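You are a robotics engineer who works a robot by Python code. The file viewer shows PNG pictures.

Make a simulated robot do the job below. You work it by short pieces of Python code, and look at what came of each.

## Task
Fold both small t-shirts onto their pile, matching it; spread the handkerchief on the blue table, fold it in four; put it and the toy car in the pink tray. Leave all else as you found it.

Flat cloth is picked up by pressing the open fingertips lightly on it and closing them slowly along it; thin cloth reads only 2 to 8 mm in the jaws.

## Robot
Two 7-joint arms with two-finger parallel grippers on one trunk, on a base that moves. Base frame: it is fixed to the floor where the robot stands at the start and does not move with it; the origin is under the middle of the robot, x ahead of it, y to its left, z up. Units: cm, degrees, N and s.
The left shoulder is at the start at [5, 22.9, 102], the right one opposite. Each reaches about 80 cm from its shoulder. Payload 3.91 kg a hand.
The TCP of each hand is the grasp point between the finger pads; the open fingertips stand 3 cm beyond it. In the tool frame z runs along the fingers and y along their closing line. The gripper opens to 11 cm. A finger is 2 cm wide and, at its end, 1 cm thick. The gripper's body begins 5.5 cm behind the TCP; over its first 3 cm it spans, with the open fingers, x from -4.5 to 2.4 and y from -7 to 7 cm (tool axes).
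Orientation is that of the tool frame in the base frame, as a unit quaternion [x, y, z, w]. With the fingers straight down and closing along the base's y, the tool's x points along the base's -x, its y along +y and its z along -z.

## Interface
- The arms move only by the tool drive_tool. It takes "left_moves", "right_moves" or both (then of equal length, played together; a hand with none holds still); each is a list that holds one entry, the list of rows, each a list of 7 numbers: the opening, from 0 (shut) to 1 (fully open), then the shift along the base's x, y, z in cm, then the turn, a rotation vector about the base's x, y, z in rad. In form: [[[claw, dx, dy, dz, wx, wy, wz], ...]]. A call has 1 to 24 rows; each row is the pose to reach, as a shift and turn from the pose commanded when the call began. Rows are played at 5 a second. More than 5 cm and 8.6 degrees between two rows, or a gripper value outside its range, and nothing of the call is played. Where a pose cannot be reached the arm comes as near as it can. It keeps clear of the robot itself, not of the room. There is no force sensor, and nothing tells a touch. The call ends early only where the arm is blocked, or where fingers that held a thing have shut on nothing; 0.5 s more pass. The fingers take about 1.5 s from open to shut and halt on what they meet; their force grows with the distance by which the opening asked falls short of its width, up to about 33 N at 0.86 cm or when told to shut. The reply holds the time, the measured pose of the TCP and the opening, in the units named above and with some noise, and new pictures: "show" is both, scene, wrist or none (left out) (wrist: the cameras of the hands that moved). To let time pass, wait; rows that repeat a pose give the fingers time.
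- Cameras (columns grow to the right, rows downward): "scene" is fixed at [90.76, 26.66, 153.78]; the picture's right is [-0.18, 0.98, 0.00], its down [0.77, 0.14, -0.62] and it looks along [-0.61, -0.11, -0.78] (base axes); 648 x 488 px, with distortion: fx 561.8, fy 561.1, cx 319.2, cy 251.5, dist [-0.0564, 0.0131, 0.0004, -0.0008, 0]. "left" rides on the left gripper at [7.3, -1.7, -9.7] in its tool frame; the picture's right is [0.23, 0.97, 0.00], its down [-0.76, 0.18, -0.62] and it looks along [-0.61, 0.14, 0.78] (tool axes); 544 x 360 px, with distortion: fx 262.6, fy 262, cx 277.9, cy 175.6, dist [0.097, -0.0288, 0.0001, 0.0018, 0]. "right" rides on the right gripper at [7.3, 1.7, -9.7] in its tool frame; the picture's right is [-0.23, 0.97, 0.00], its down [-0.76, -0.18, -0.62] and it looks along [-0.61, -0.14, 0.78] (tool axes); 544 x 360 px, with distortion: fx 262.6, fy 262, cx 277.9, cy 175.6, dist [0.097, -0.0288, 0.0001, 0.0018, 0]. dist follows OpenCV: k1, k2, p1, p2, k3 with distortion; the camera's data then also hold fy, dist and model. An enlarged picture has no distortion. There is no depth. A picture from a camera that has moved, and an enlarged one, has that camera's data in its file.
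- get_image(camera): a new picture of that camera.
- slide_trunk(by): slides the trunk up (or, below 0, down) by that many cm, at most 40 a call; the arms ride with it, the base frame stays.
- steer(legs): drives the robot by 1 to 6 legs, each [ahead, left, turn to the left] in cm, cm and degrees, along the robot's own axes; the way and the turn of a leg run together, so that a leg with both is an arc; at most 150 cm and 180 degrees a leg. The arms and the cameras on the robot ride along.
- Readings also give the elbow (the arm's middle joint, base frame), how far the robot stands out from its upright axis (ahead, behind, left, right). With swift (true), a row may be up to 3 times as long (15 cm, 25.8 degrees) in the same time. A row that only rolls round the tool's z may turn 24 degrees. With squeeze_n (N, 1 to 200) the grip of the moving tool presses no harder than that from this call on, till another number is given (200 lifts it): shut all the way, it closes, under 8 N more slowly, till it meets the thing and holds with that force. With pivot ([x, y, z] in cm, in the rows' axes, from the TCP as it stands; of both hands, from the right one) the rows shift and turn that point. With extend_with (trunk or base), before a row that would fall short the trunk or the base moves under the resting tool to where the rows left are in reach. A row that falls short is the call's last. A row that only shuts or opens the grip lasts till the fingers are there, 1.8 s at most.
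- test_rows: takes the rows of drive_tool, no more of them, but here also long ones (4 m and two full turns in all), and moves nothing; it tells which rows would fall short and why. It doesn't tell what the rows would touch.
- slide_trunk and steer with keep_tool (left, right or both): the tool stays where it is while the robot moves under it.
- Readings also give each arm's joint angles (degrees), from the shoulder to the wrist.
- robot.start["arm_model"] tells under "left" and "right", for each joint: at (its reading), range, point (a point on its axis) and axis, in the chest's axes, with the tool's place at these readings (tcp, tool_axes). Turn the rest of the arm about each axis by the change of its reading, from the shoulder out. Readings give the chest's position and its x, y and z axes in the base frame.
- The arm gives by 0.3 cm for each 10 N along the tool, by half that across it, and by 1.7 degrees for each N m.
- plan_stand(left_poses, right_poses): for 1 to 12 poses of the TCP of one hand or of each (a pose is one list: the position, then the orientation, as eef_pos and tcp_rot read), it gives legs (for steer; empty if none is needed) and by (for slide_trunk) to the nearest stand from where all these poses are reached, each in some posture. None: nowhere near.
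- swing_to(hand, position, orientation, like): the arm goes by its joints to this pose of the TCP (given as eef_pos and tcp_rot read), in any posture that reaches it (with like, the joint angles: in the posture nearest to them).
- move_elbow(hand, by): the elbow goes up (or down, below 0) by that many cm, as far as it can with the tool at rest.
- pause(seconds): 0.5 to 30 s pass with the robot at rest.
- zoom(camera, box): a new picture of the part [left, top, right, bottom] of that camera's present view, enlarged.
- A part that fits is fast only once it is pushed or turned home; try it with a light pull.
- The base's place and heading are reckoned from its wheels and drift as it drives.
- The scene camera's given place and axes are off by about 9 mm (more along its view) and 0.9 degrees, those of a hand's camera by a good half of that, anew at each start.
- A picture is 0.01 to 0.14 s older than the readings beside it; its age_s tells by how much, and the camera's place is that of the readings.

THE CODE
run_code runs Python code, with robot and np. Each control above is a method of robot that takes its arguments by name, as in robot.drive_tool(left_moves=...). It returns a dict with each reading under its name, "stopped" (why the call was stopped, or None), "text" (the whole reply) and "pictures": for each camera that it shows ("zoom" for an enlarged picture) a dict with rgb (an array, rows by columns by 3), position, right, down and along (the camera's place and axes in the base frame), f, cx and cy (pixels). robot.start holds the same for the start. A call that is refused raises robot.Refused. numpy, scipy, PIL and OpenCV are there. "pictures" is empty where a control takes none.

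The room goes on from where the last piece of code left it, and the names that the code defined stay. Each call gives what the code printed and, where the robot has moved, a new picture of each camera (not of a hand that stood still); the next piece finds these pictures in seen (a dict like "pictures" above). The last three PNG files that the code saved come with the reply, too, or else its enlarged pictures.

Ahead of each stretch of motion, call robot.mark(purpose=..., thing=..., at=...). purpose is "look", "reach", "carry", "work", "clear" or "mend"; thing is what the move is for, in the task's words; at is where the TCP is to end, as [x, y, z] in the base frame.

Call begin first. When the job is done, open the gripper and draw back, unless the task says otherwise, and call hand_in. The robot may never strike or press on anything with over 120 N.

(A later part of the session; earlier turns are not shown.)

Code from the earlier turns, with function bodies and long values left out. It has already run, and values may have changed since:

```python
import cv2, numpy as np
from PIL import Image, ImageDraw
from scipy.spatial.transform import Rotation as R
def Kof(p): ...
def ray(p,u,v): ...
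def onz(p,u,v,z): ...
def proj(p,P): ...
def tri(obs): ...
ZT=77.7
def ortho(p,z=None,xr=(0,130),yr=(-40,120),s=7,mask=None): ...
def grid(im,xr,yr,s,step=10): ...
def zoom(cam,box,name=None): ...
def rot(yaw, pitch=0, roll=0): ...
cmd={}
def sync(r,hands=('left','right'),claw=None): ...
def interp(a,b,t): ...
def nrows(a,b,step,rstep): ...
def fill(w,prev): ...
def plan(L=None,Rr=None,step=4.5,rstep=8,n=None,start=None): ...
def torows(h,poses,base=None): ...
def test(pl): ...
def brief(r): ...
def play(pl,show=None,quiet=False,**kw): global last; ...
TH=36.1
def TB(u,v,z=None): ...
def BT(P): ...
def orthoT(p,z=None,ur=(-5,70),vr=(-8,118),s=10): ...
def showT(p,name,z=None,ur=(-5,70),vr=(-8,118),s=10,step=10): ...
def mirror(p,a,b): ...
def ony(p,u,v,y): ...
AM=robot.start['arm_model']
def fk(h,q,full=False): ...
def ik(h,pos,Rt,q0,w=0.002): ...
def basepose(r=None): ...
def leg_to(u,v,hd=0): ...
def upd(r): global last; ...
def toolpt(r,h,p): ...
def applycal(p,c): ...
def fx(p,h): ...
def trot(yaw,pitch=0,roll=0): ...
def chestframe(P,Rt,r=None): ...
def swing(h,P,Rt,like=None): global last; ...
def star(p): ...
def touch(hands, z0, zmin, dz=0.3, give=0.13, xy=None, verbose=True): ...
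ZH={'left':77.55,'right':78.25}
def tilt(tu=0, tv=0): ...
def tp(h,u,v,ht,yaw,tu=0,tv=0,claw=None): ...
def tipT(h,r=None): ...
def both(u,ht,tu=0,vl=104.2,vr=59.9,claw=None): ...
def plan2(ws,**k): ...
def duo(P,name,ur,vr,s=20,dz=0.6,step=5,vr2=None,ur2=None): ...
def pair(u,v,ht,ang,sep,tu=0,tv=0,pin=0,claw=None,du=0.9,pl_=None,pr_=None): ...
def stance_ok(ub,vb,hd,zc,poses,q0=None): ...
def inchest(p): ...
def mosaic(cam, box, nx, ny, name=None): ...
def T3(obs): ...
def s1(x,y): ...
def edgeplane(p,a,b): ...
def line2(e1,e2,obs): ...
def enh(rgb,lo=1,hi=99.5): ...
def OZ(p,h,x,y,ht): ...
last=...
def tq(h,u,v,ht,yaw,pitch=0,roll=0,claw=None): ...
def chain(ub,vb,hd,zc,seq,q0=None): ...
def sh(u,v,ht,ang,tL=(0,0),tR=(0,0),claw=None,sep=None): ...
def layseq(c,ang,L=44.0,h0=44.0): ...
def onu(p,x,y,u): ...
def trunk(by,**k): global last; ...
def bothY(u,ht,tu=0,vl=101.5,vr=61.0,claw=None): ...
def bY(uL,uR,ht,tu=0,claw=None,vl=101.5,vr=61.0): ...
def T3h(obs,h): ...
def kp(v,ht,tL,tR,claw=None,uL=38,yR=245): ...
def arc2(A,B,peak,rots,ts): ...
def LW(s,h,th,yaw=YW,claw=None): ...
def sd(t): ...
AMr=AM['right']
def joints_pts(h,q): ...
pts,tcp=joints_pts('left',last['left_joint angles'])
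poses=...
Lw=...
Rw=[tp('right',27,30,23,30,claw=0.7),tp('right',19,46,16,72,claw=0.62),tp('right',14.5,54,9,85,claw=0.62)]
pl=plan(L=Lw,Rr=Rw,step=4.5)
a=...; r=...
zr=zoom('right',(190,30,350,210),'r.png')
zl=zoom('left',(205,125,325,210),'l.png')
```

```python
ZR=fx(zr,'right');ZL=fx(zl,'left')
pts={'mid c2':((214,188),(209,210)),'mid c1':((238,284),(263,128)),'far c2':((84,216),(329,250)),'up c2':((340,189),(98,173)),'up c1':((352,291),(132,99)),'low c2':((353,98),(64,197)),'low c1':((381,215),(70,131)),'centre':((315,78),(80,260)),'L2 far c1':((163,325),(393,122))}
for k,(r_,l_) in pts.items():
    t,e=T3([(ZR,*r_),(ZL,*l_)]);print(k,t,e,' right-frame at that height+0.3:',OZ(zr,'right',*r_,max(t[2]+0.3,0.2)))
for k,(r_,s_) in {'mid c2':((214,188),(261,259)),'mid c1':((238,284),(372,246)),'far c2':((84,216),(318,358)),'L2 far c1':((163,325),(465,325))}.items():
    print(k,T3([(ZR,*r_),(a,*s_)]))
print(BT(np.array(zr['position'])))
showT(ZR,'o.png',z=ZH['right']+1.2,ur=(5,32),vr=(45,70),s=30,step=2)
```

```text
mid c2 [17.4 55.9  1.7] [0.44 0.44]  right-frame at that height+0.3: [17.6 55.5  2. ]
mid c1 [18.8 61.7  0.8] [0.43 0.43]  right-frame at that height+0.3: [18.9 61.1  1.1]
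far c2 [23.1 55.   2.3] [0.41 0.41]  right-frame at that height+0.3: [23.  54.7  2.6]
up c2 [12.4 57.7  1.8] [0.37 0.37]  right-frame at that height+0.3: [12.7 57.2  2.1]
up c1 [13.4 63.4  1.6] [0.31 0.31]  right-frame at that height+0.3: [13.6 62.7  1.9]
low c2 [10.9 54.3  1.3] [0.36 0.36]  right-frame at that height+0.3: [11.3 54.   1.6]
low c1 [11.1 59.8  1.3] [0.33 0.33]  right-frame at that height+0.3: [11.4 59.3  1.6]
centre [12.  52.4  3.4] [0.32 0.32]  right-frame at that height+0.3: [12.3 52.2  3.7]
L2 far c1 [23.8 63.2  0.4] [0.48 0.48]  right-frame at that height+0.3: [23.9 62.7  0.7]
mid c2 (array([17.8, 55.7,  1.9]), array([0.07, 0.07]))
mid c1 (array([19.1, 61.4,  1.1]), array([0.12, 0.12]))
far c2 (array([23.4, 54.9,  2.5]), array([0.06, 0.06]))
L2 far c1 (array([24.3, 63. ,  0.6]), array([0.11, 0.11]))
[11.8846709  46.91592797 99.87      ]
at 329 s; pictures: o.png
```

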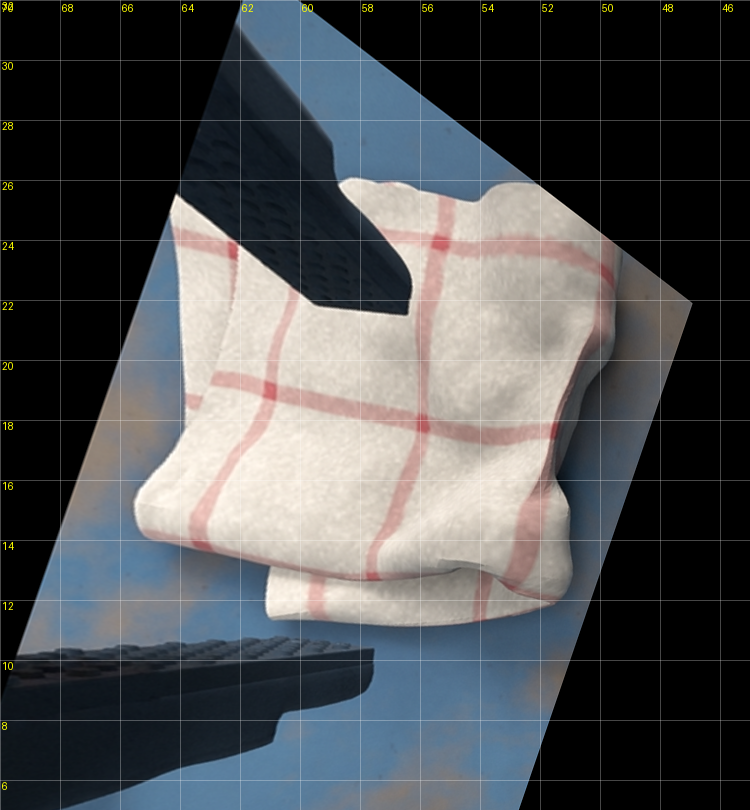

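```python
Rw=[tp('right',12.7,56.6,4.5,88,tu=2,claw=0.43),tp('right',12.5,56.8,0.35,88,tu=2,claw=0.43)]
robot.mark(purpose="reach",thing="handkerchief",at=[float(x) for x in Rw[-1][0]])
pl=plan(Rr=Rw,step=[3,1.6]);r=test(pl)
r=play(pl,quiet=True);print(r['right_eef_pos'],cmd['right'][0])
g=r['right_eef_pos'][2]-cmd['right'][0][2]
if g<0.13: r=touch(['right'],cmd['right'][0][2]-0.22,80.9,dz=0.2,give=0.13)
print(tipT('right'),r['right_opening'])
zr=zoom('right',(170,20,400,220),'r.png')
zl=zoom('left',(205,125,325,210),'l.png')
a=zoom('scene',(380,270,550,410),'s.png')
```

```text
every row is in reach
[40.57, 36.36, 81.59] [40.64892513 36.2970919  81.59817248]
right cmd 81.38 give 0.06
right cmd 81.18 give 0.1
right cmd 80.98 give 0.27
[12.47 56.85  0.  ] 4.71
at 332 s; pictures: scene, right, r.png, l.png, s.png
```

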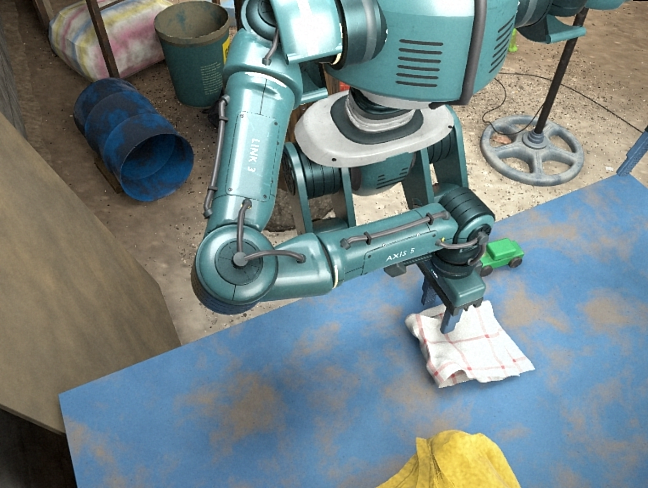

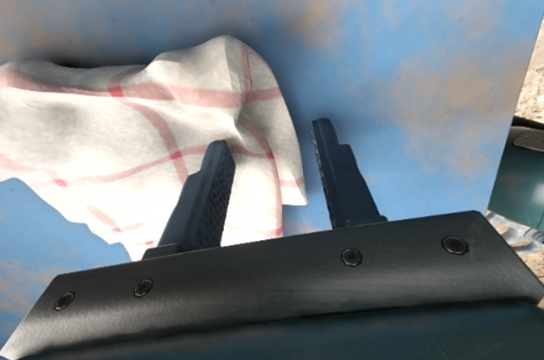

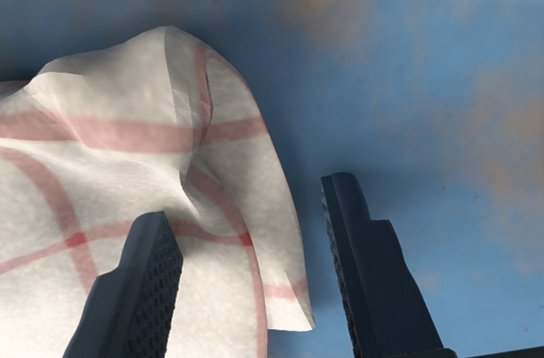

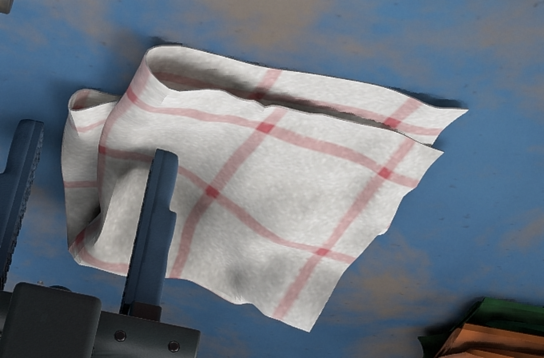

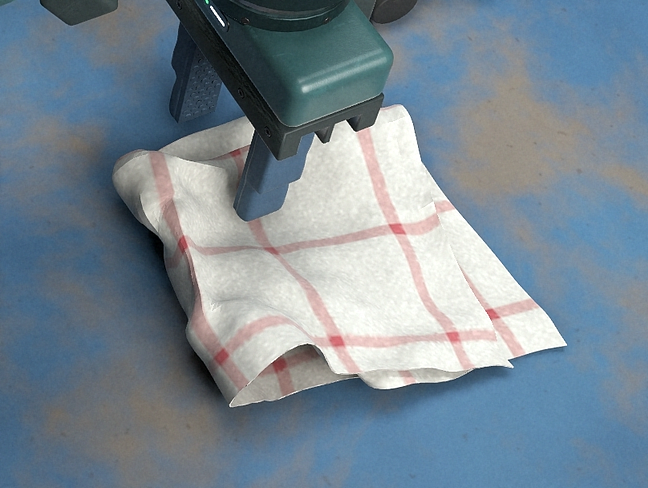

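```python
Rw=[]
for i in range(1,8):
    f=i/7
    Rw.append(tp('right',12.5+1.9*f,56.8-0.06*f,-0.2,88,tu=2+2.5*f,claw=max(0,0.43*(1-f))))
robot.mark(purpose="work",thing="handkerchief",at=[float(x) for x in Rw[-1][0]])
pl=plan(Rr=Rw+[Rw[-1]]);print(len(pl['right']))
r=play(pl,show='both')
zr=zoom('right',(170,20,400,220),'r.png')
zl=zoom('left',(205,125,325,210),'l.png')
a=zoom('scene',(380,270,550,410),'s.png')
```

```text
8
t 334.1 stopped None
  left [25.26, 65.04, 97.37] cmd [25.32 65.13 97.33] open 11.0 q [73.5, 79.3, -72.4, 128.8, 102.2, -75.5, -39.4] el [-8.3, 77.0, 113.49]
  right [41.91, 37.36, 81.46] cmd [42.11 37.29 81.04] open 0.29 q [67.6, 31.9, -96.9, 120.5, 59.5, -83.9, 1.8] el [56.12, 10.89, 104.39]
  chest [10.15, 25.81, 115.06] base [10.2, 26.02, 33.3]
at 334 s; pictures: scene, right, r.png, l.png, s.png
```

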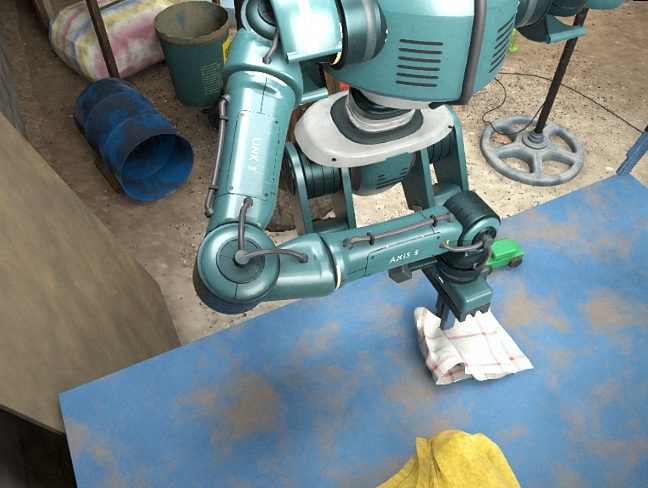

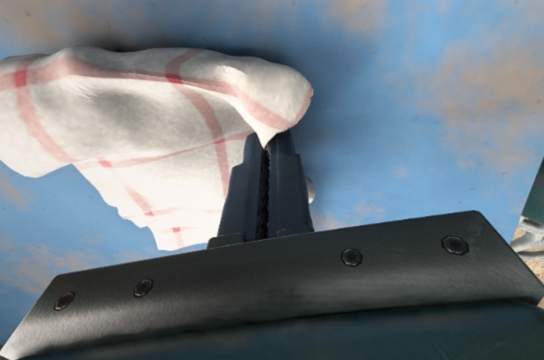

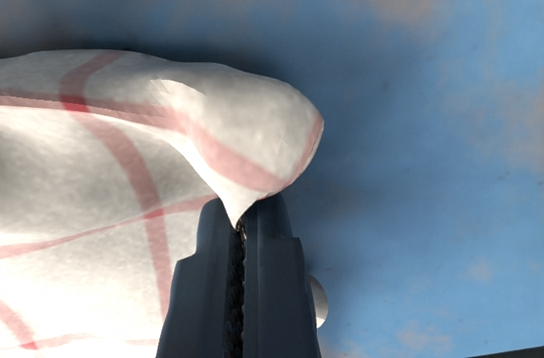

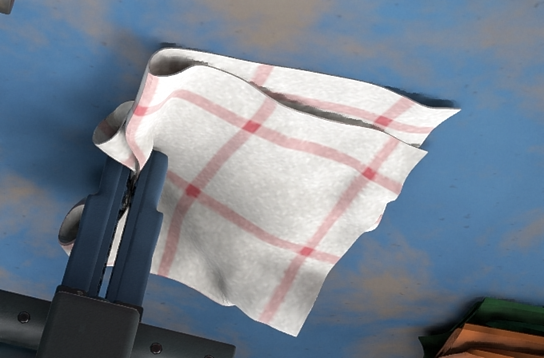

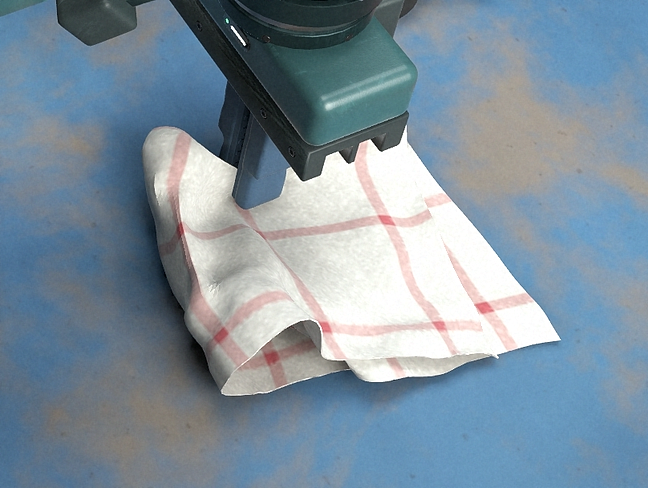

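```python
Rw=[tp('right',15.2,56.7,4,88,tu=6),tp('right',18,56.6,10,88,tu=10),tp('right',20,56.0,15,88,tu=12)]
robot.mark(purpose="carry",thing="handkerchief",at=[float(x) for x in Rw[-1][0]])
pl=plan(Rr=Rw,step=2.6);r=test(pl)
r=play(pl,show='both')
zr=zoom('right',(130,0,420,220),'r.png')
zl=zoom('left',(195,135,325,235),'l.png')
a=zoom('scene',(400,260,570,400),'s.png')
```

```text
every row is in reach
t 336.1 stopped None
  left [25.31, 65.05, 97.37] cmd [25.32 65.13 97.33] open 11.0 q [73.4, 79.3, -72.5, 128.8, 102.1, -75.4, -39.4] el [-8.3, 77.0, 113.49]
  right [46.73, 39.79, 96.22] cmd [46.76 39.76 96.18] open 0.29 q [83.5, 33.4, -83.8, 122.9, 75.0, -94.3, -1.7] el [57.81, 11.2, 112.29]
  chest [10.21, 25.84, 115.13] base [10.2, 26.02, 33.3]
at 337 s; pictures: scene, right, r.png, l.png, s.png
```

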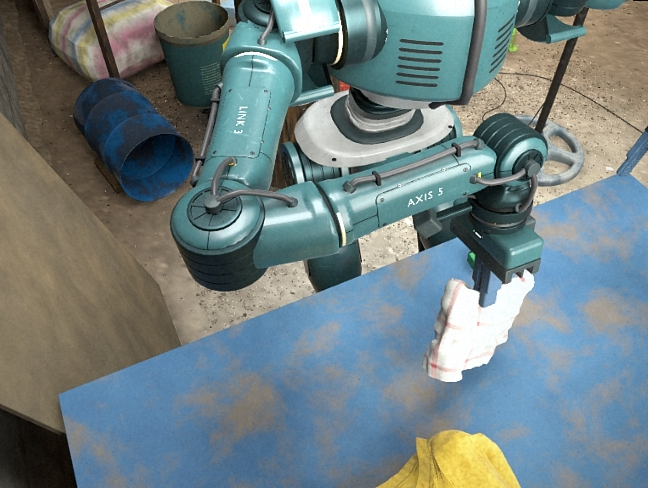

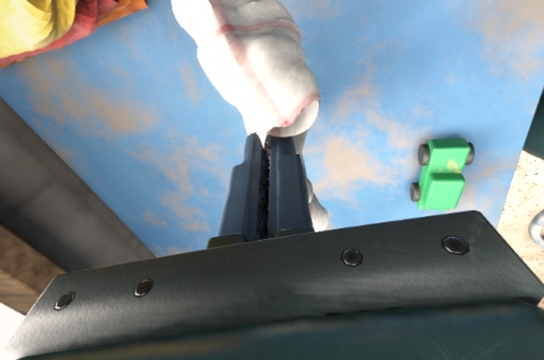

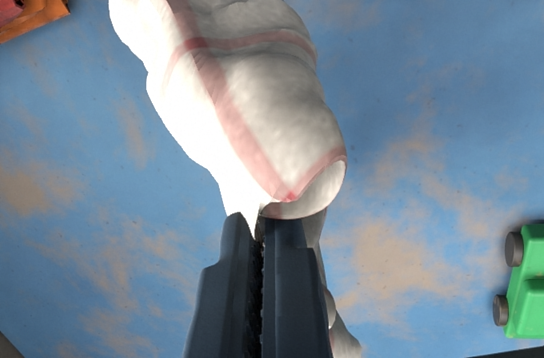

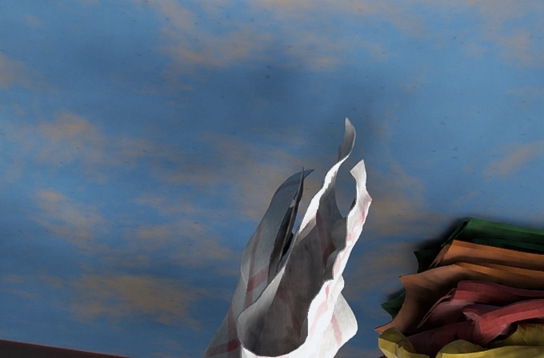

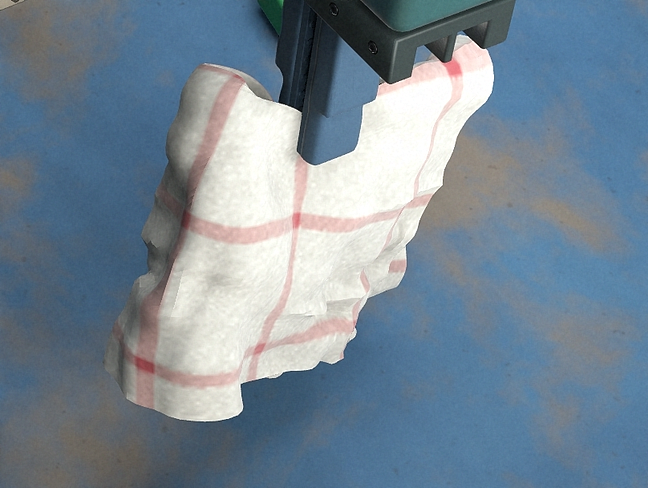

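```python
CARR=zoom('right',(395,125,495,220),'c.png')
showT(fx(CARR,'right'),'o.png',z=ZH['right']+2.9,ur=(0,16),vr=(62,84),s=40,step=2)
def relpose(p,st):
    b=basepose();C0=R.from_euler('z',b[2],degrees=True);C1=R.from_euler('z',TH+st[2],degrees=True)
    q=C1.inv().apply(p[0]-np.r_[TB(st[0],st[1])[:2],0]);return (C0.apply(q)+np.r_[b[0],b[1],0],C0*C1.inv()*p[1],p[2])
def testst(st,seq):
    rows=torows('right',[relpose(p,st) for p in seq]);r=robot.test_rows(right_moves=[rows]);return r['text']
seqT=[tp('right',25,35,24,88,tu=15,claw=0),tp('right',40,18,22,90,tu=25,claw=0),tp('right',54,12,15,90,tu=30,claw=0),tp('right',46.5,12,2,90,tu=35,claw=0),tp('right',40,14,14,90,tu=15,claw=0)]
for st in [(-17,57,12),(-17,57,6),(-15,57,8),(-17,58,15)]:
    print(st,testst(st,seqT))
    for tv in (0,15):
        seqC=[tp('right',20,50,12,90,tv=tv,claw=0.6),tp('right',8,72,10,90,tv=tv,claw=0.6),tp('right',8,72.5,1.2,90,tv=tv,claw=0.6),tp('right',8,72,10,90,tv=tv,claw=0.6),tp('right',22,30,10,90,tv=tv,claw=0.6),tp('right',40.5,14,10,90,tv=tv,claw=0.6),tp('right',40.5,14,1.5,90,tv=tv,claw=0.6)]
        print('   car tv',tv,testst(st,seqC))
```

```text
(-17, 57, 12) every row is in reach
   car tv 0 every row is in reach
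   car tv 15 every row is in reach
(-17, 57, 6) every row is in reach
   car tv 0 every row is in reach
   car tv 15 every row is in reach
(-15, 57, 8) every row is in reach
   car tv 0 every row is in reach
   car tv 15 every row is in reach
(-17, 58, 15) every row is in reach
   car tv 0 every row is in reach
   car tv 15 every row is in reach
at 337 s; pictures: scene, c.png, o.png
```

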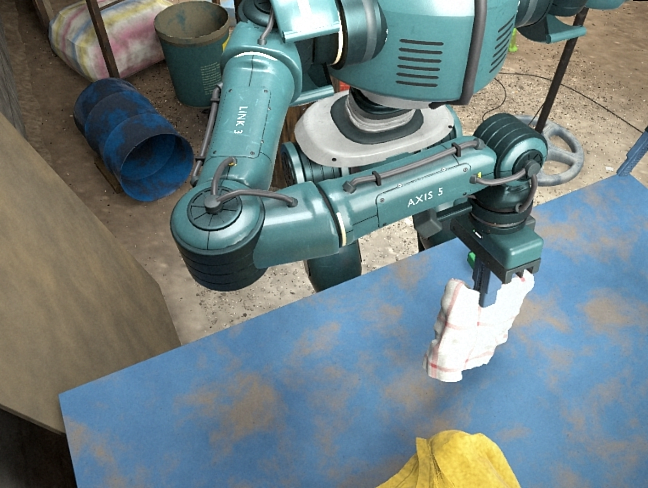

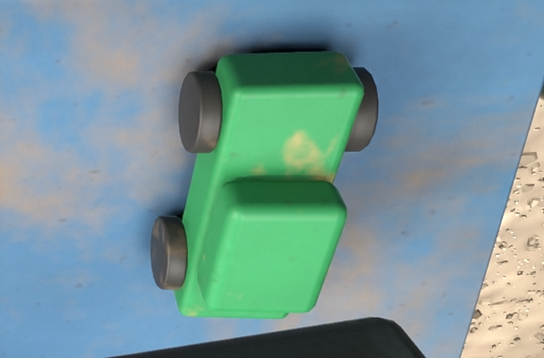

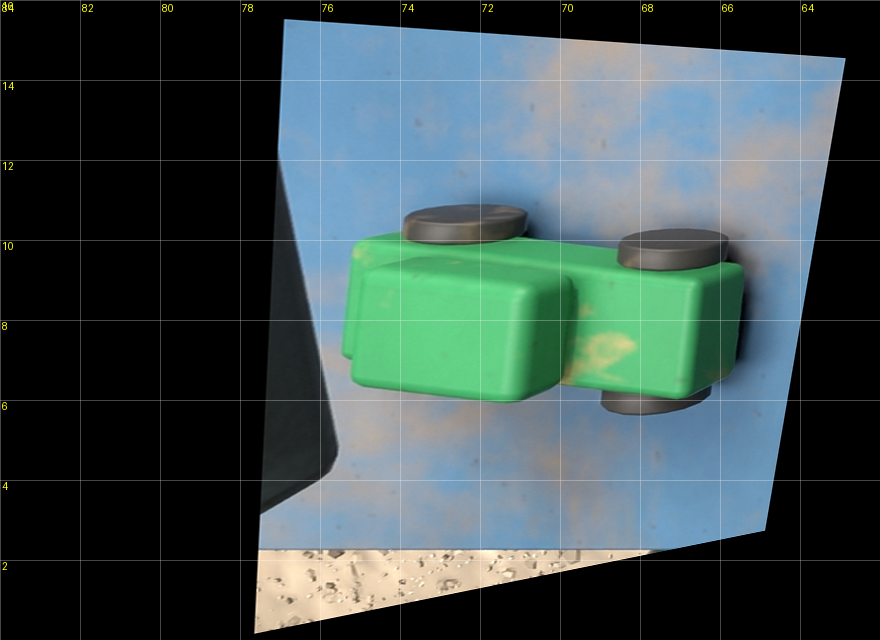

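```python
leg=leg_to(-17,57,6);print(leg)
robot.mark(purpose="carry",thing="handkerchief",at=[float(x) for x in TB(22.4,52.6,96.2)])
r=robot.steer(legs=[leg]);upd(r)
print(tipT('right'),tipT('left'),r['right_opening'])
zl=zoom('left',(160,100,360,240),'l.png')
```

```text
[0.9993512853845113, -9.477489752944143, 8.800000000000004]
t 338.4 stopped None
  left [25.54, 60.0, 97.36] cmd [25.54 60.   97.36] open 11.0 q [73.4, 79.4, -72.5, 128.8, 102.1, -75.4, -39.5] el [-9.5, 66.6, 113.5]
  right [50.63, 38.32, 96.19] cmd [50.63 38.32 96.19] open 0.29 q [83.4, 33.4, -83.9, 122.9, 74.9, -94.3, -1.6] el [66.11, 11.79, 112.19]
  chest [16.76, 18.9, 115.14] base [16.93, 18.48, 42.1]
  base in table frame [-17.3  56.4] 6.0
[22.26 52.64 15.  ] [14.34 83.74 17.03] 0.29
at 338 s; pictures: scene, right, left, l.png
```

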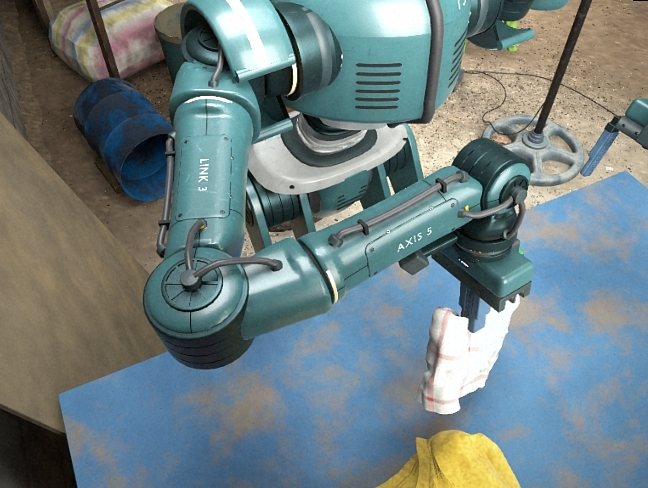

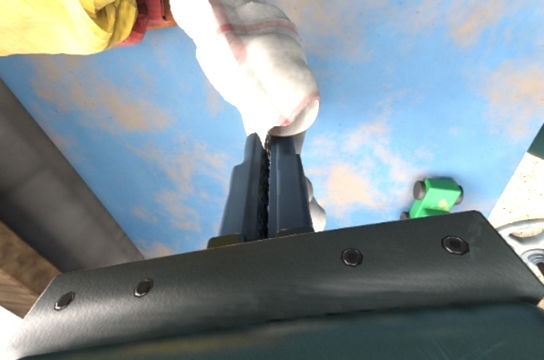

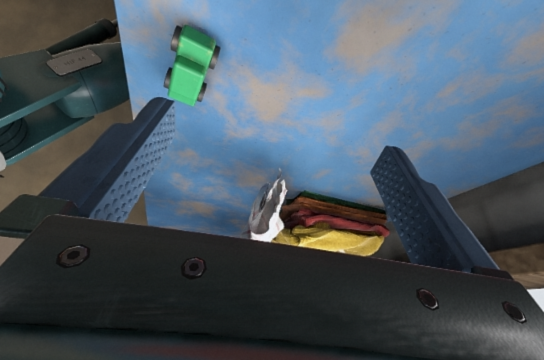

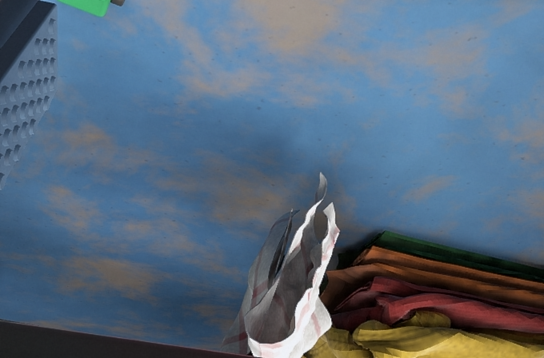

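```python
Rw=[tp('right',21.5,42,20,88,tu=13),tp('right',24,28,22.5,89,tu=15),tp('right',33,16,22,90,tu=17),tp('right',43,12,19,90,tu=20),tp('right',48,11.5,16.5,90,tu=22)]
robot.mark(purpose="carry",thing="handkerchief",at=[float(x) for x in Rw[-1][0]])
pl=plan(Rr=Rw,step=4.0);r=test(pl);print(len(pl['right']))
if 'every row' in r['text']:
    r=play(pl,show='both')
    Image.fromarray(r['pictures']['right']['rgb']).resize((1088,720),Image.LANCZOS).save('r.png')
    showT(fx(r['pictures']['right'],'right'),'o.png',z=ZH['right']+3.5,ur=(28,65),vr=(-5,35),s=22,step=5)
    print(BT(np.array(r['right_elbow'])))
```

```text
every row is in reach
16
t 342.3 stopped None
  left [25.57, 59.97, 97.36] cmd [25.54 60.   97.36] open 11.0 q [73.9, 79.4, -72.9, 128.8, 102.2, -75.4, -39.5] el [-9.51, 66.51, 113.5]
  right [95.24, 19.96, 97.53] cmd [95.2  20.01 97.53] open 0.29 q [81.7, 60.1, -75.3, 60.4, 80.6, -72.9, -84.5] el [65.91, -2.61, 113.1]
  chest [16.8, 18.86, 115.1] base [16.95, 18.46, 42.1]
[  9.88207764  10.47973003 113.1       ]
at 342 s; pictures: scene, right, r.png, o.png
```

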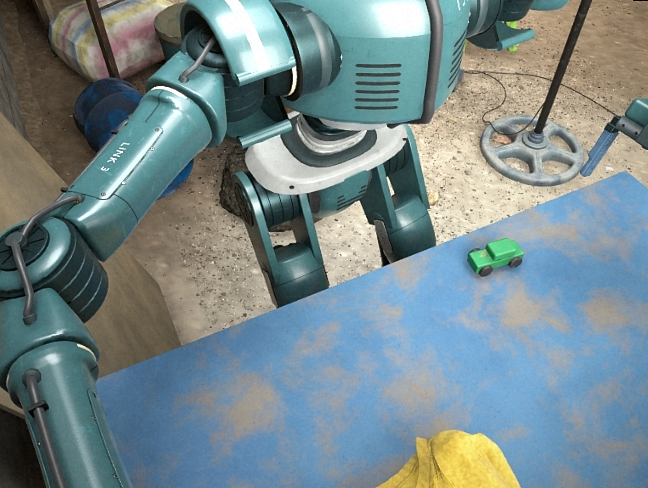

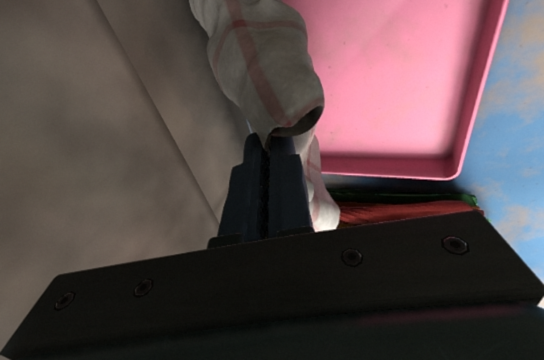

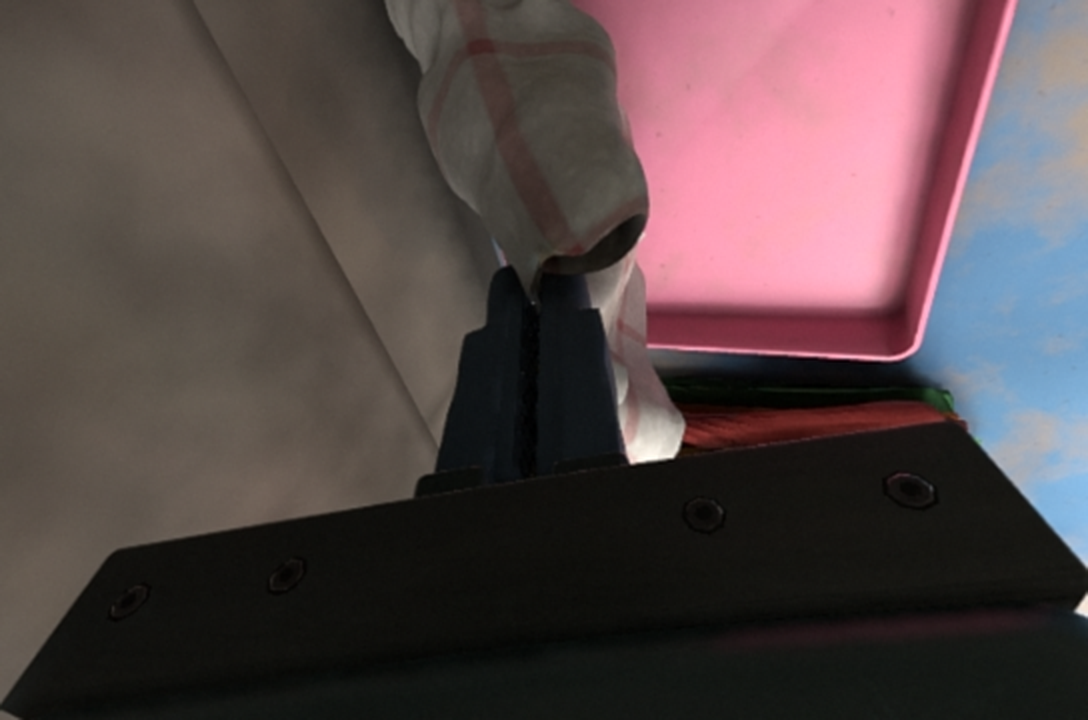

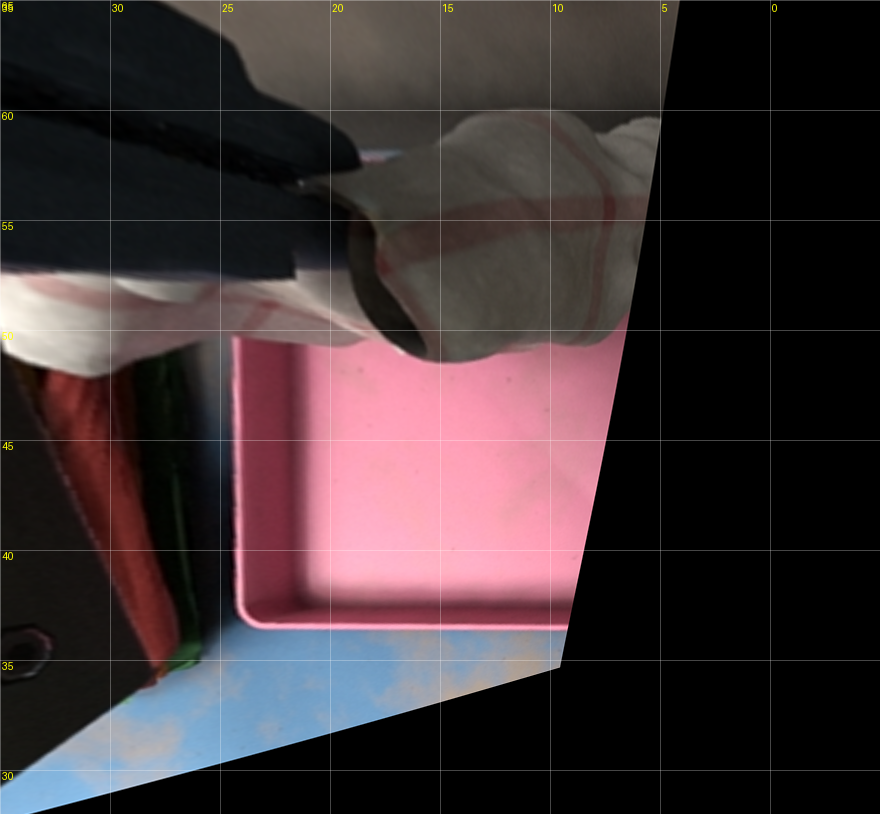

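```python
def onu(p,x,y,u):
    o,d=ray(p,x,y);A=BT(o);B=BT(o+d*100);t=(u-A[0])/(B[0]-A[0]);q=A+t*(B-A);q[2]-=ZT;return q.round(1)
for xy in [(315,163),(108,365),(160,415),(240,412),(342,360),(405,265),(200,65),(492,50),(146,365),(187,220),(298,220),(260,349)]:
    print(xy,[tuple(onu(a,*xy,u)) for u in (19,21,23,25)])
print('tri fold mid',T3([(a,187,220),(fx(zr,'right'),186,46)]))
```

```text
(315, 163) [(np.float64(19.0), np.float64(58.1), np.float64(11.1)), (np.float64(21.0), np.float64(55.3), np.float64(15.7)), (np.float64(23.0), np.float64(52.6), np.float64(20.4)), (np.float64(25.0), np.float64(49.9), np.float64(25.0))]
(108, 365) [(np.float64(19.0), np.float64(50.2), np.float64(0.4)), (np.float64(21.0), np.float64(48.0), np.float64(5.8)), (np.float64(23.0), np.float64(45.8), np.float64(11.1)), (np.float64(25.0), np.float64(43.7), np.float64(16.5))]
(160, 415) [(np.float64(19.0), np.float64(54.6), np.float64(-8.4)), (np.float64(21.0), np.float64(52.1), np.float64(-2.4)), (np.float64(23.0), np.float64(49.6), np.float64(3.6)), (np.float64(25.0), np.float64(47.1), np.float64(9.5))]
(240, 412) [(np.float64(19.0), np.float64(60.3), np.float64(-13.2)), (np.float64(21.0), np.float64(57.4), np.float64(-6.9)), (np.float64(23.0), np.float64(54.5), np.float64(-0.5)), (np.float64(25.0), np.float64(51.6), np.float64(5.8))]
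(342, 360) [(np.float64(19.0), np.float64(66.4), np.float64(-12.7)), (np.float64(21.0), np.float64(63.1), np.float64(-6.4)), (np.float64(23.0), np.float64(59.8), np.float64(-0.1)), (np.float64(25.0), np.float64(56.4), np.float64(6.2))]
(405, 265) [(np.float64(19.0), np.float64(67.5), np.float64(-4.0)), (np.float64(21.0), np.float64(64.1), np.float64(1.7)), (np.float64(23.0), np.float64(60.7), np.float64(7.4)), (np.float64(25.0), np.float64(57.3), np.float64(13.1))]
(200, 65) [(np.float64(19.0), np.float64(50.1), np.float64(22.6)), (np.float64(21.0), np.float64(47.9), np.float64(26.4)), (np.float64(23.0), np.float64(45.8), np.float64(30.2)), (np.float64(25.0), np.float64(43.6), np.float64(34.0))]
(492, 50) [(np.float64(19.0), np.float64(65.8), np.float64(14.3)), (np.float64(21.0), np.float64(62.5), np.float64(18.6)), (np.float64(23.0), np.float64(59.2), np.float64(23.0)), (np.float64(25.0), np.float64(55.9), np.float64(27.4))]
(146, 365) [(np.float64(19.0), np.float64(52.5), np.float64(-1.6)), (np.float64(21.0), np.float64(50.2), np.float64(3.9)), (np.float64(23.0), np.float64(47.8), np.float64(9.5)), (np.float64(25.0), np.float64(45.5), np.float64(15.0))]
(187, 220) [(np.float64(19.0), np.float64(52.0), np.float64(11.1)), (np.float64(21.0), np.float64(49.7), np.float64(15.7)), (np.float64(23.0), np.float64(47.4), np.float64(20.3)), (np.float64(25.0), np.float64(45.1), np.float64(24.9))]
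(298, 220) [(np.float64(19.0), np.float64(58.5), np.float64(6.5)), (np.float64(21.0), np.float64(55.7), np.float64(11.4)), (np.float64(23.0), np.float64(53.0), np.float64(16.3)), (np.float64(25.0), np.float64(50.2), np.float64(21.3))]
(260, 349) [(np.float64(19.0), np.float64(59.7), np.float64(-6.0)), (np.float64(21.0), np.float64(56.9), np.float64(-0.2)), (np.float64(23.0), np.float64(54.0), np.float64(5.6)), (np.float64(25.0), np.float64(51.2), np.float64(11.5))]
tri fold mid (array([20.6, 50.2, 14.8]), array([0.01, 0.01]))
at 342 s; pictures: none, as the robot has not moved
```

```python
Rw=[tp('right',51,12.2,15.2,90,tu=22),tp('right',52.4,12.3,13.2,90,tu=22),tp('right',52.2,12.3,11.4,90,tu=23),tp('right',50.6,12.1,9.9,90,tu=26),tp('right',48.3,11.9,8.0,90,tu=30),tp('right',46,11.7,5.4,90,tu=35),tp('right',44.3,11.5,3.0,90,tu=38),tp('right',43.8,11.4,2.0,90,tu=39)]
robot.mark(purpose="carry",thing="handkerchief",at=[float(x) for x in Rw[-1][0]])
r=test(plan(Rr=Rw,step=2.2))
if 'every row' in r['text']:
    r=play(plan(Rr=Rw[:5],step=2.2),show='wrist')
    Image.fromarray(r['pictures']['right']['rgb']).resize((1088,720),Image.LANCZOS).save('r.png')
    print(tipT('right'))
```

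```text
every row is in reach
t 344.8 stopped None
  left [25.57, 59.98, 97.37] cmd [25.54 60.   97.36] open 11.0 q [73.9, 79.4, -72.8, 128.7, 102.3, -75.4, -39.5] el [-9.51, 66.51, 113.5]
  right [94.89, 20.28, 88.83] cmd [94.9  20.29 88.85] open 0.29 q [69.7, 63.5, -77.3, 66.8, 78.5, -51.7, -79.1] el [64.79, -4.8, 110.11]
  chest [16.8, 18.86, 115.06] base [16.95, 18.46, 42.1]
[48.28 11.91  7.98]
at 345 s; pictures: scene, right, r.png
```

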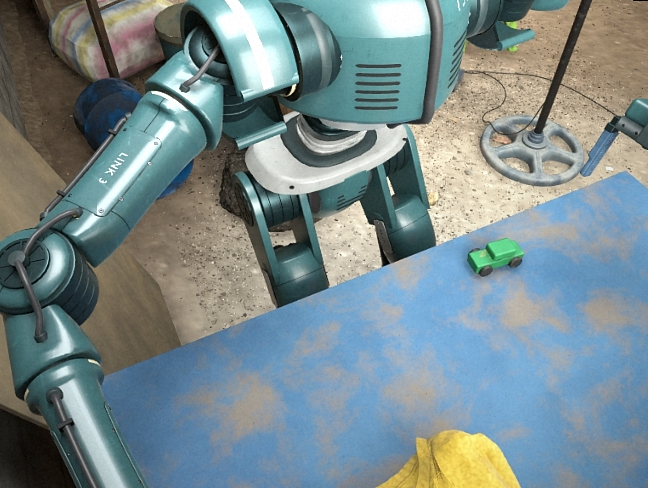

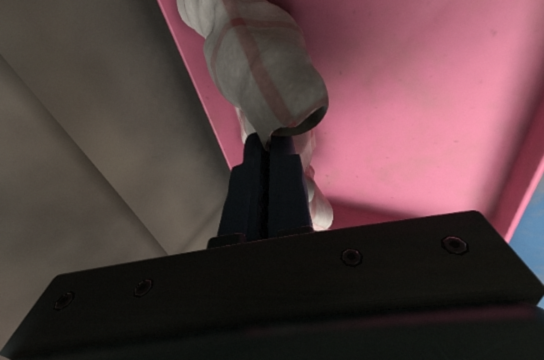

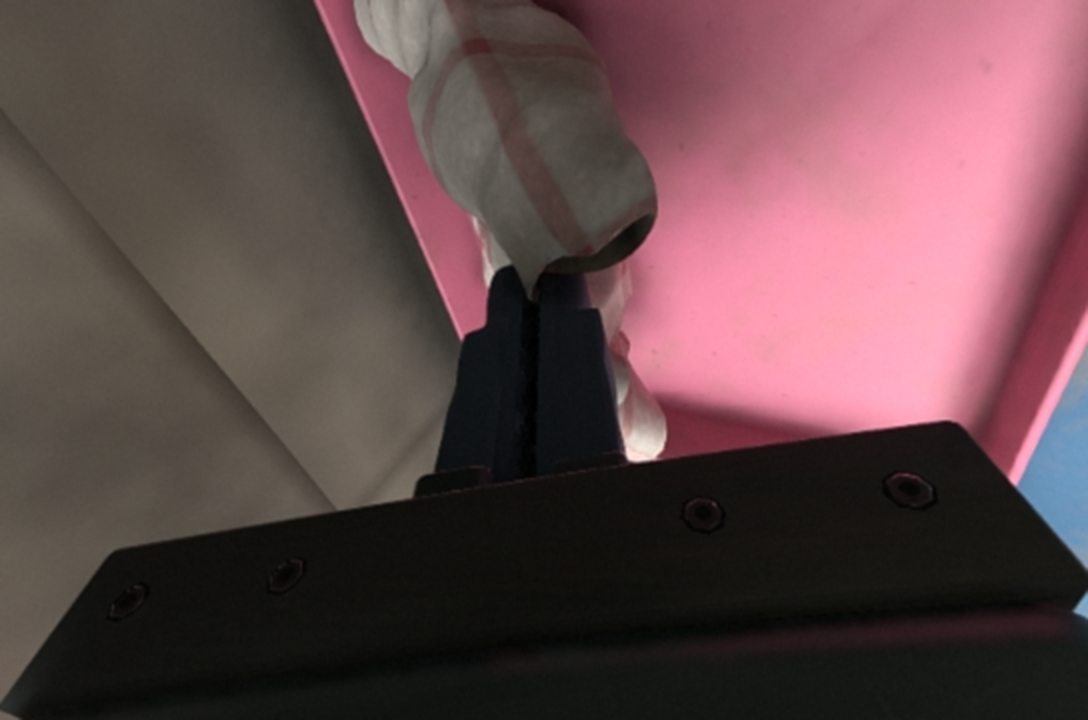

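```python
r=play(plan(Rr=Rw[5:],step=2.2),show='wrist')
Image.fromarray(r['pictures']['right']['rgb']).resize((1088,720),Image.LANCZOS).save('r.png')
print(tipT('right'),BT(np.array(r['right_elbow'])))
```

```text
t 346.8 stopped None
  left [25.57, 59.97, 97.36] cmd [25.54 60.   97.36] open 11.0 q [73.9, 79.4, -72.8, 128.7, 102.3, -75.4, -39.5] el [-9.51, 66.51, 113.5]
  right [91.28, 16.97, 82.52] cmd [91.25 17.01 82.58] open 0.29 q [56.8, 72.4, -79.8, 79.8, 66.7, -30.3, -64.5] el [62.4, -9.8, 109.2]
  chest [16.8, 18.86, 115.06] base [16.95, 18.46, 42.1]
[43.8  11.35  1.93] [  2.80971133   6.73836198 109.2       ]
at 347 s; pictures: scene, right, r.png
```

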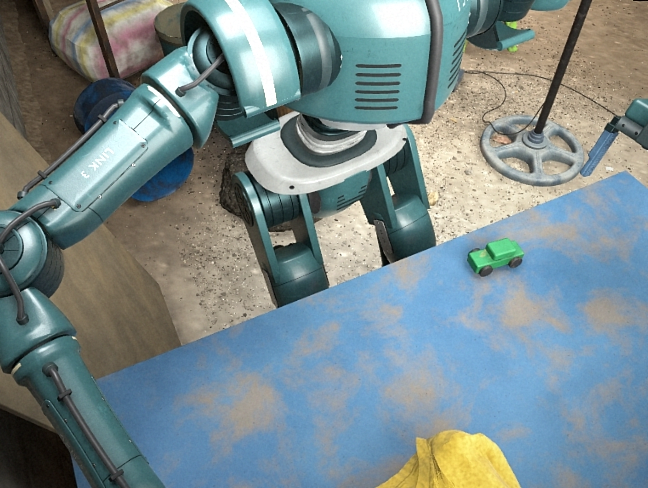

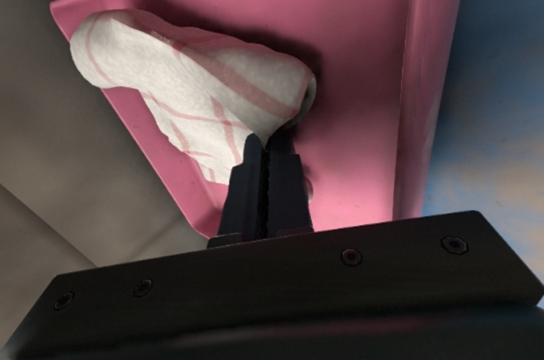

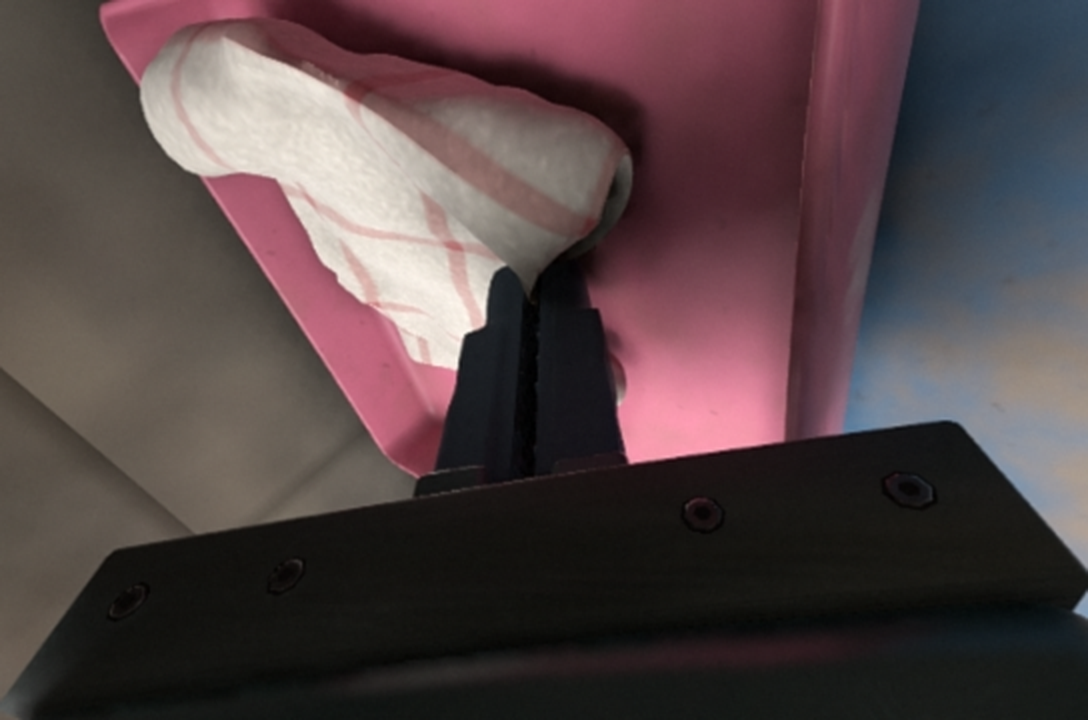

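```python
Rw=[tp('right',43.8,11.4,2.0,90,tu=39,claw=0.17),tp('right',41.0,11.4,5.4,90,tu=36,claw=0.22),tp('right',40.5,11.0,11,90,tu=25,tv=-4,claw=0.5),tp('right',42,10.5,17,90,tu=16,tv=-8,claw=0.75)]
pl=plan(Rr=Rw,step=3.5,n=[1,2,2,2])
r=test(pl)
if 'every row' in r['text']:
    robot.mark(purpose="clear",thing="handkerchief",at=[float(x) for x in Rw[-1][0]])
    r=play(pl,show='wrist')
    Image.fromarray(r['pictures']['right']['rgb']).resize((1088,720),Image.LANCZOS).save('r.png')
    showT(fx(r['pictures']['right'],'right'),'o.png',z=ZH['right']+1.5,ur=(32,62),vr=(-2,28),s=30,step=5)
    print(tipT('right'),BT(np.array(r['right_elbow'])))
```

```text
every row is in reach
t 348.8 stopped None
  left [25.57, 59.99, 97.34] cmd [25.54 60.   97.36] open 11.0 q [73.8, 79.4, -72.9, 128.8, 102.2, -75.3, -39.5] el [-9.49, 66.52, 113.6]
  right [90.93, 16.16, 98.16] cmd [90.94 16.18 98.1 ] open 8.22 q [80.6, 67.7, -74.5, 76.4, 73.6, -82.2, -76.0] el [64.6, -6.5, 113.4]
  chest [16.77, 18.9, 115.13] base [16.95, 18.46, 42.1]
[41.97 10.51 17.05] [  6.53163706   8.10849661 113.4       ]
at 349 s; pictures: scene, right, r.png, o.png
```

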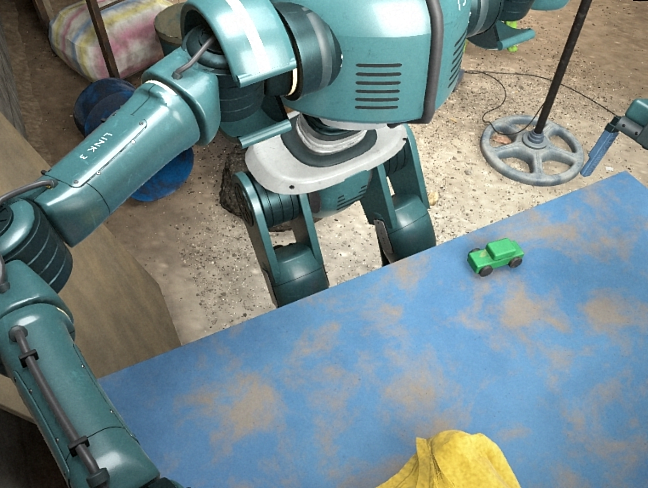

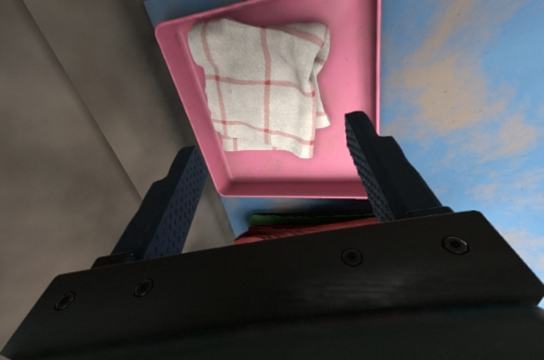

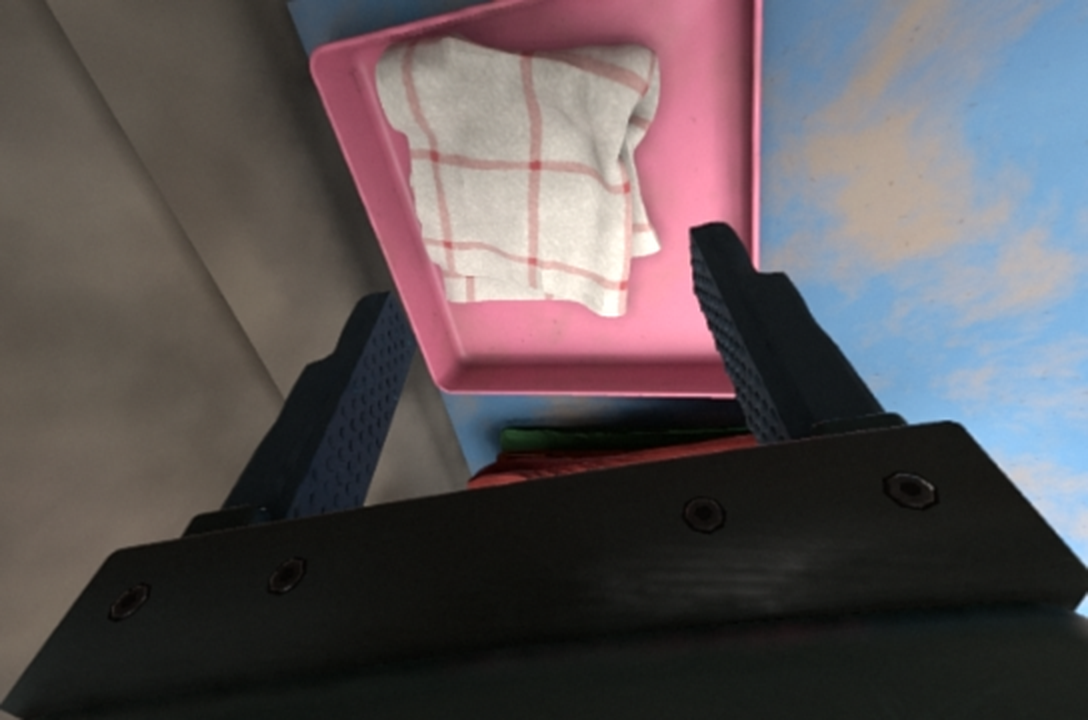

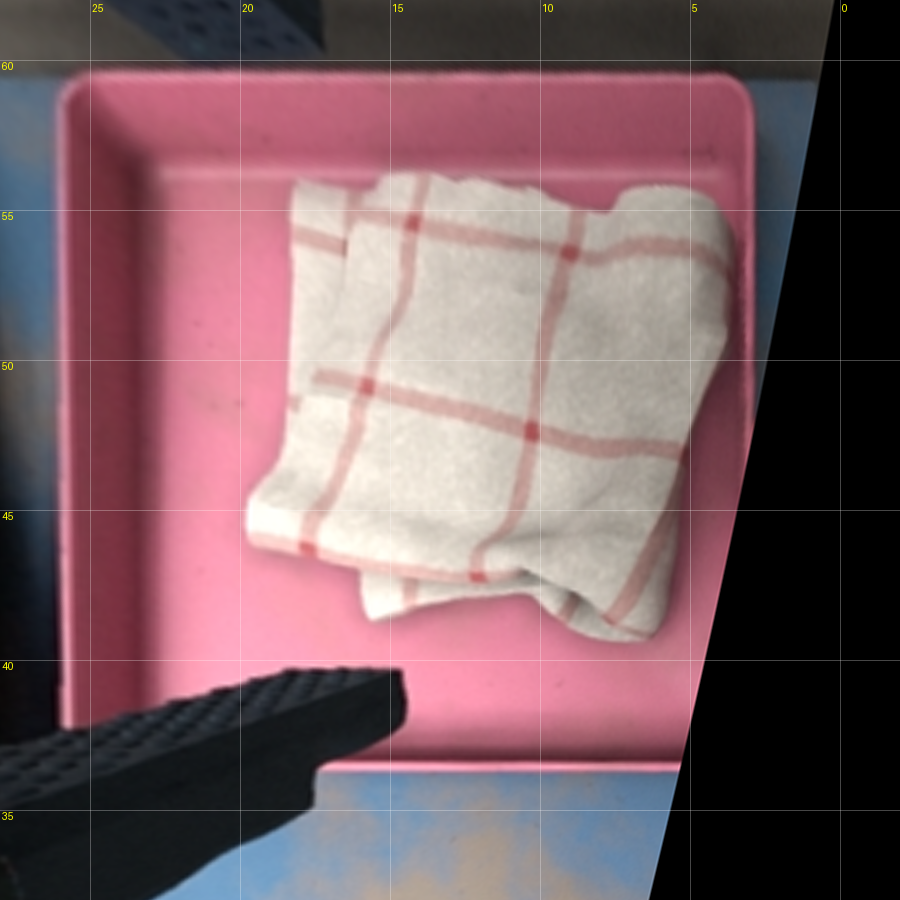

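```python
HK=mosaic('right',(170,0,350,175),2,2,'r.png')
print(BT(np.array(HK['position'])))
```

```text
[ 36.7272878    4.91394248 107.88      ]
at 349 s; pictures: r.png
```

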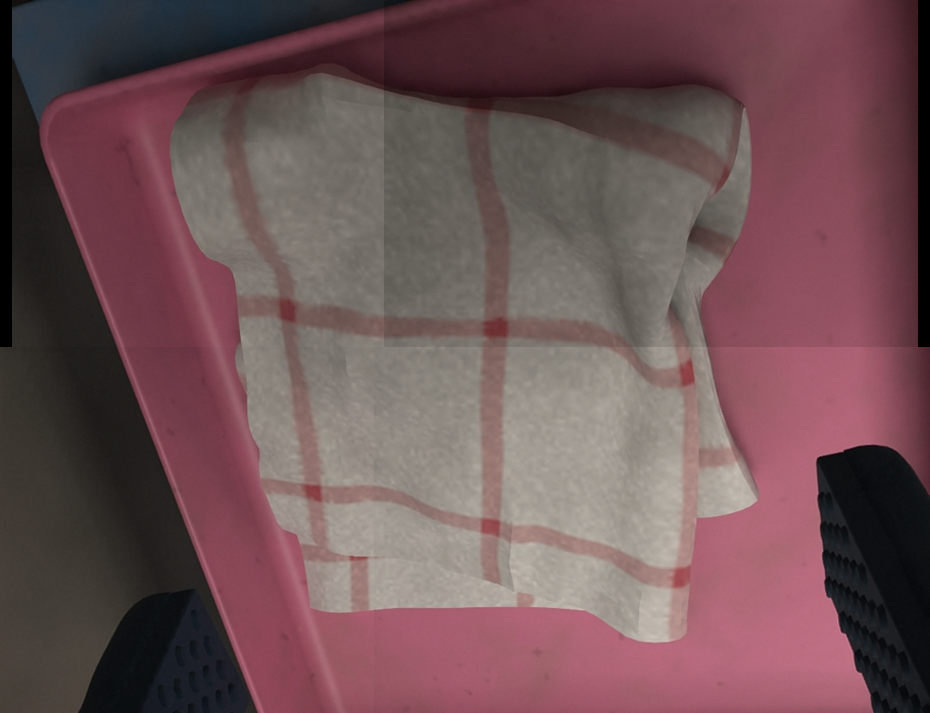

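```python
Rw=[tp('right',31,19,18,89,tu=10,tv=-3,claw=0.7),tp('right',21,36,16,87,tu=4,claw=0.62),tp('right',12,58,12,85,claw=0.56),tp('right',8.5,68,8,85,claw=0.55)]
pl=plan(Rr=Rw,step=4.6);r=test(pl);print(len(pl['right']))
if 'every row' in r['text']:
    robot.mark(purpose="reach",thing="toy car",at=[float(x) for x in tp('right',8.3,70.5,1.3,85)[0]])
    r=play(pl,show='both')
    Image.fromarray(r['pictures']['right']['rgb']).resize((1088,720),Image.LANCZOS).save('r.png')
    CR=zoom('right',(190,50,350,220),'c.png')
    showT(fx(CR,'right'),'o.png',z=ZH['right']+2.6,ur=(0,16),vr=(62,82),s=45,step=2)
    print(tipT('right'),BT(np.array(CR['position'])))
```

```text
every row is in reach
17
t 352.7 stopped None
  left [25.59, 59.96, 97.37] cmd [25.54 60.   97.36] open 11.0 q [73.8, 79.4, -72.9, 128.8, 102.1, -75.3, -39.6] el [-9.49, 66.52, 113.6]
  right [30.94, 42.96, 89.19] cmd [30.9  43.05 89.25] open 6.12 q [71.5, -0.8, -89.6, 108.8, 72.7, -96.6, 29.7] el [56.0, 26.71, 105.39]
  chest [16.79, 18.86, 115.18] base [16.95, 18.46, 42.1]
[ 8.48 67.9   7.94] [ 6.07568072 60.79312629 98.87      ]
at 353 s; pictures: scene, right, r.png, c.png, o.png
```

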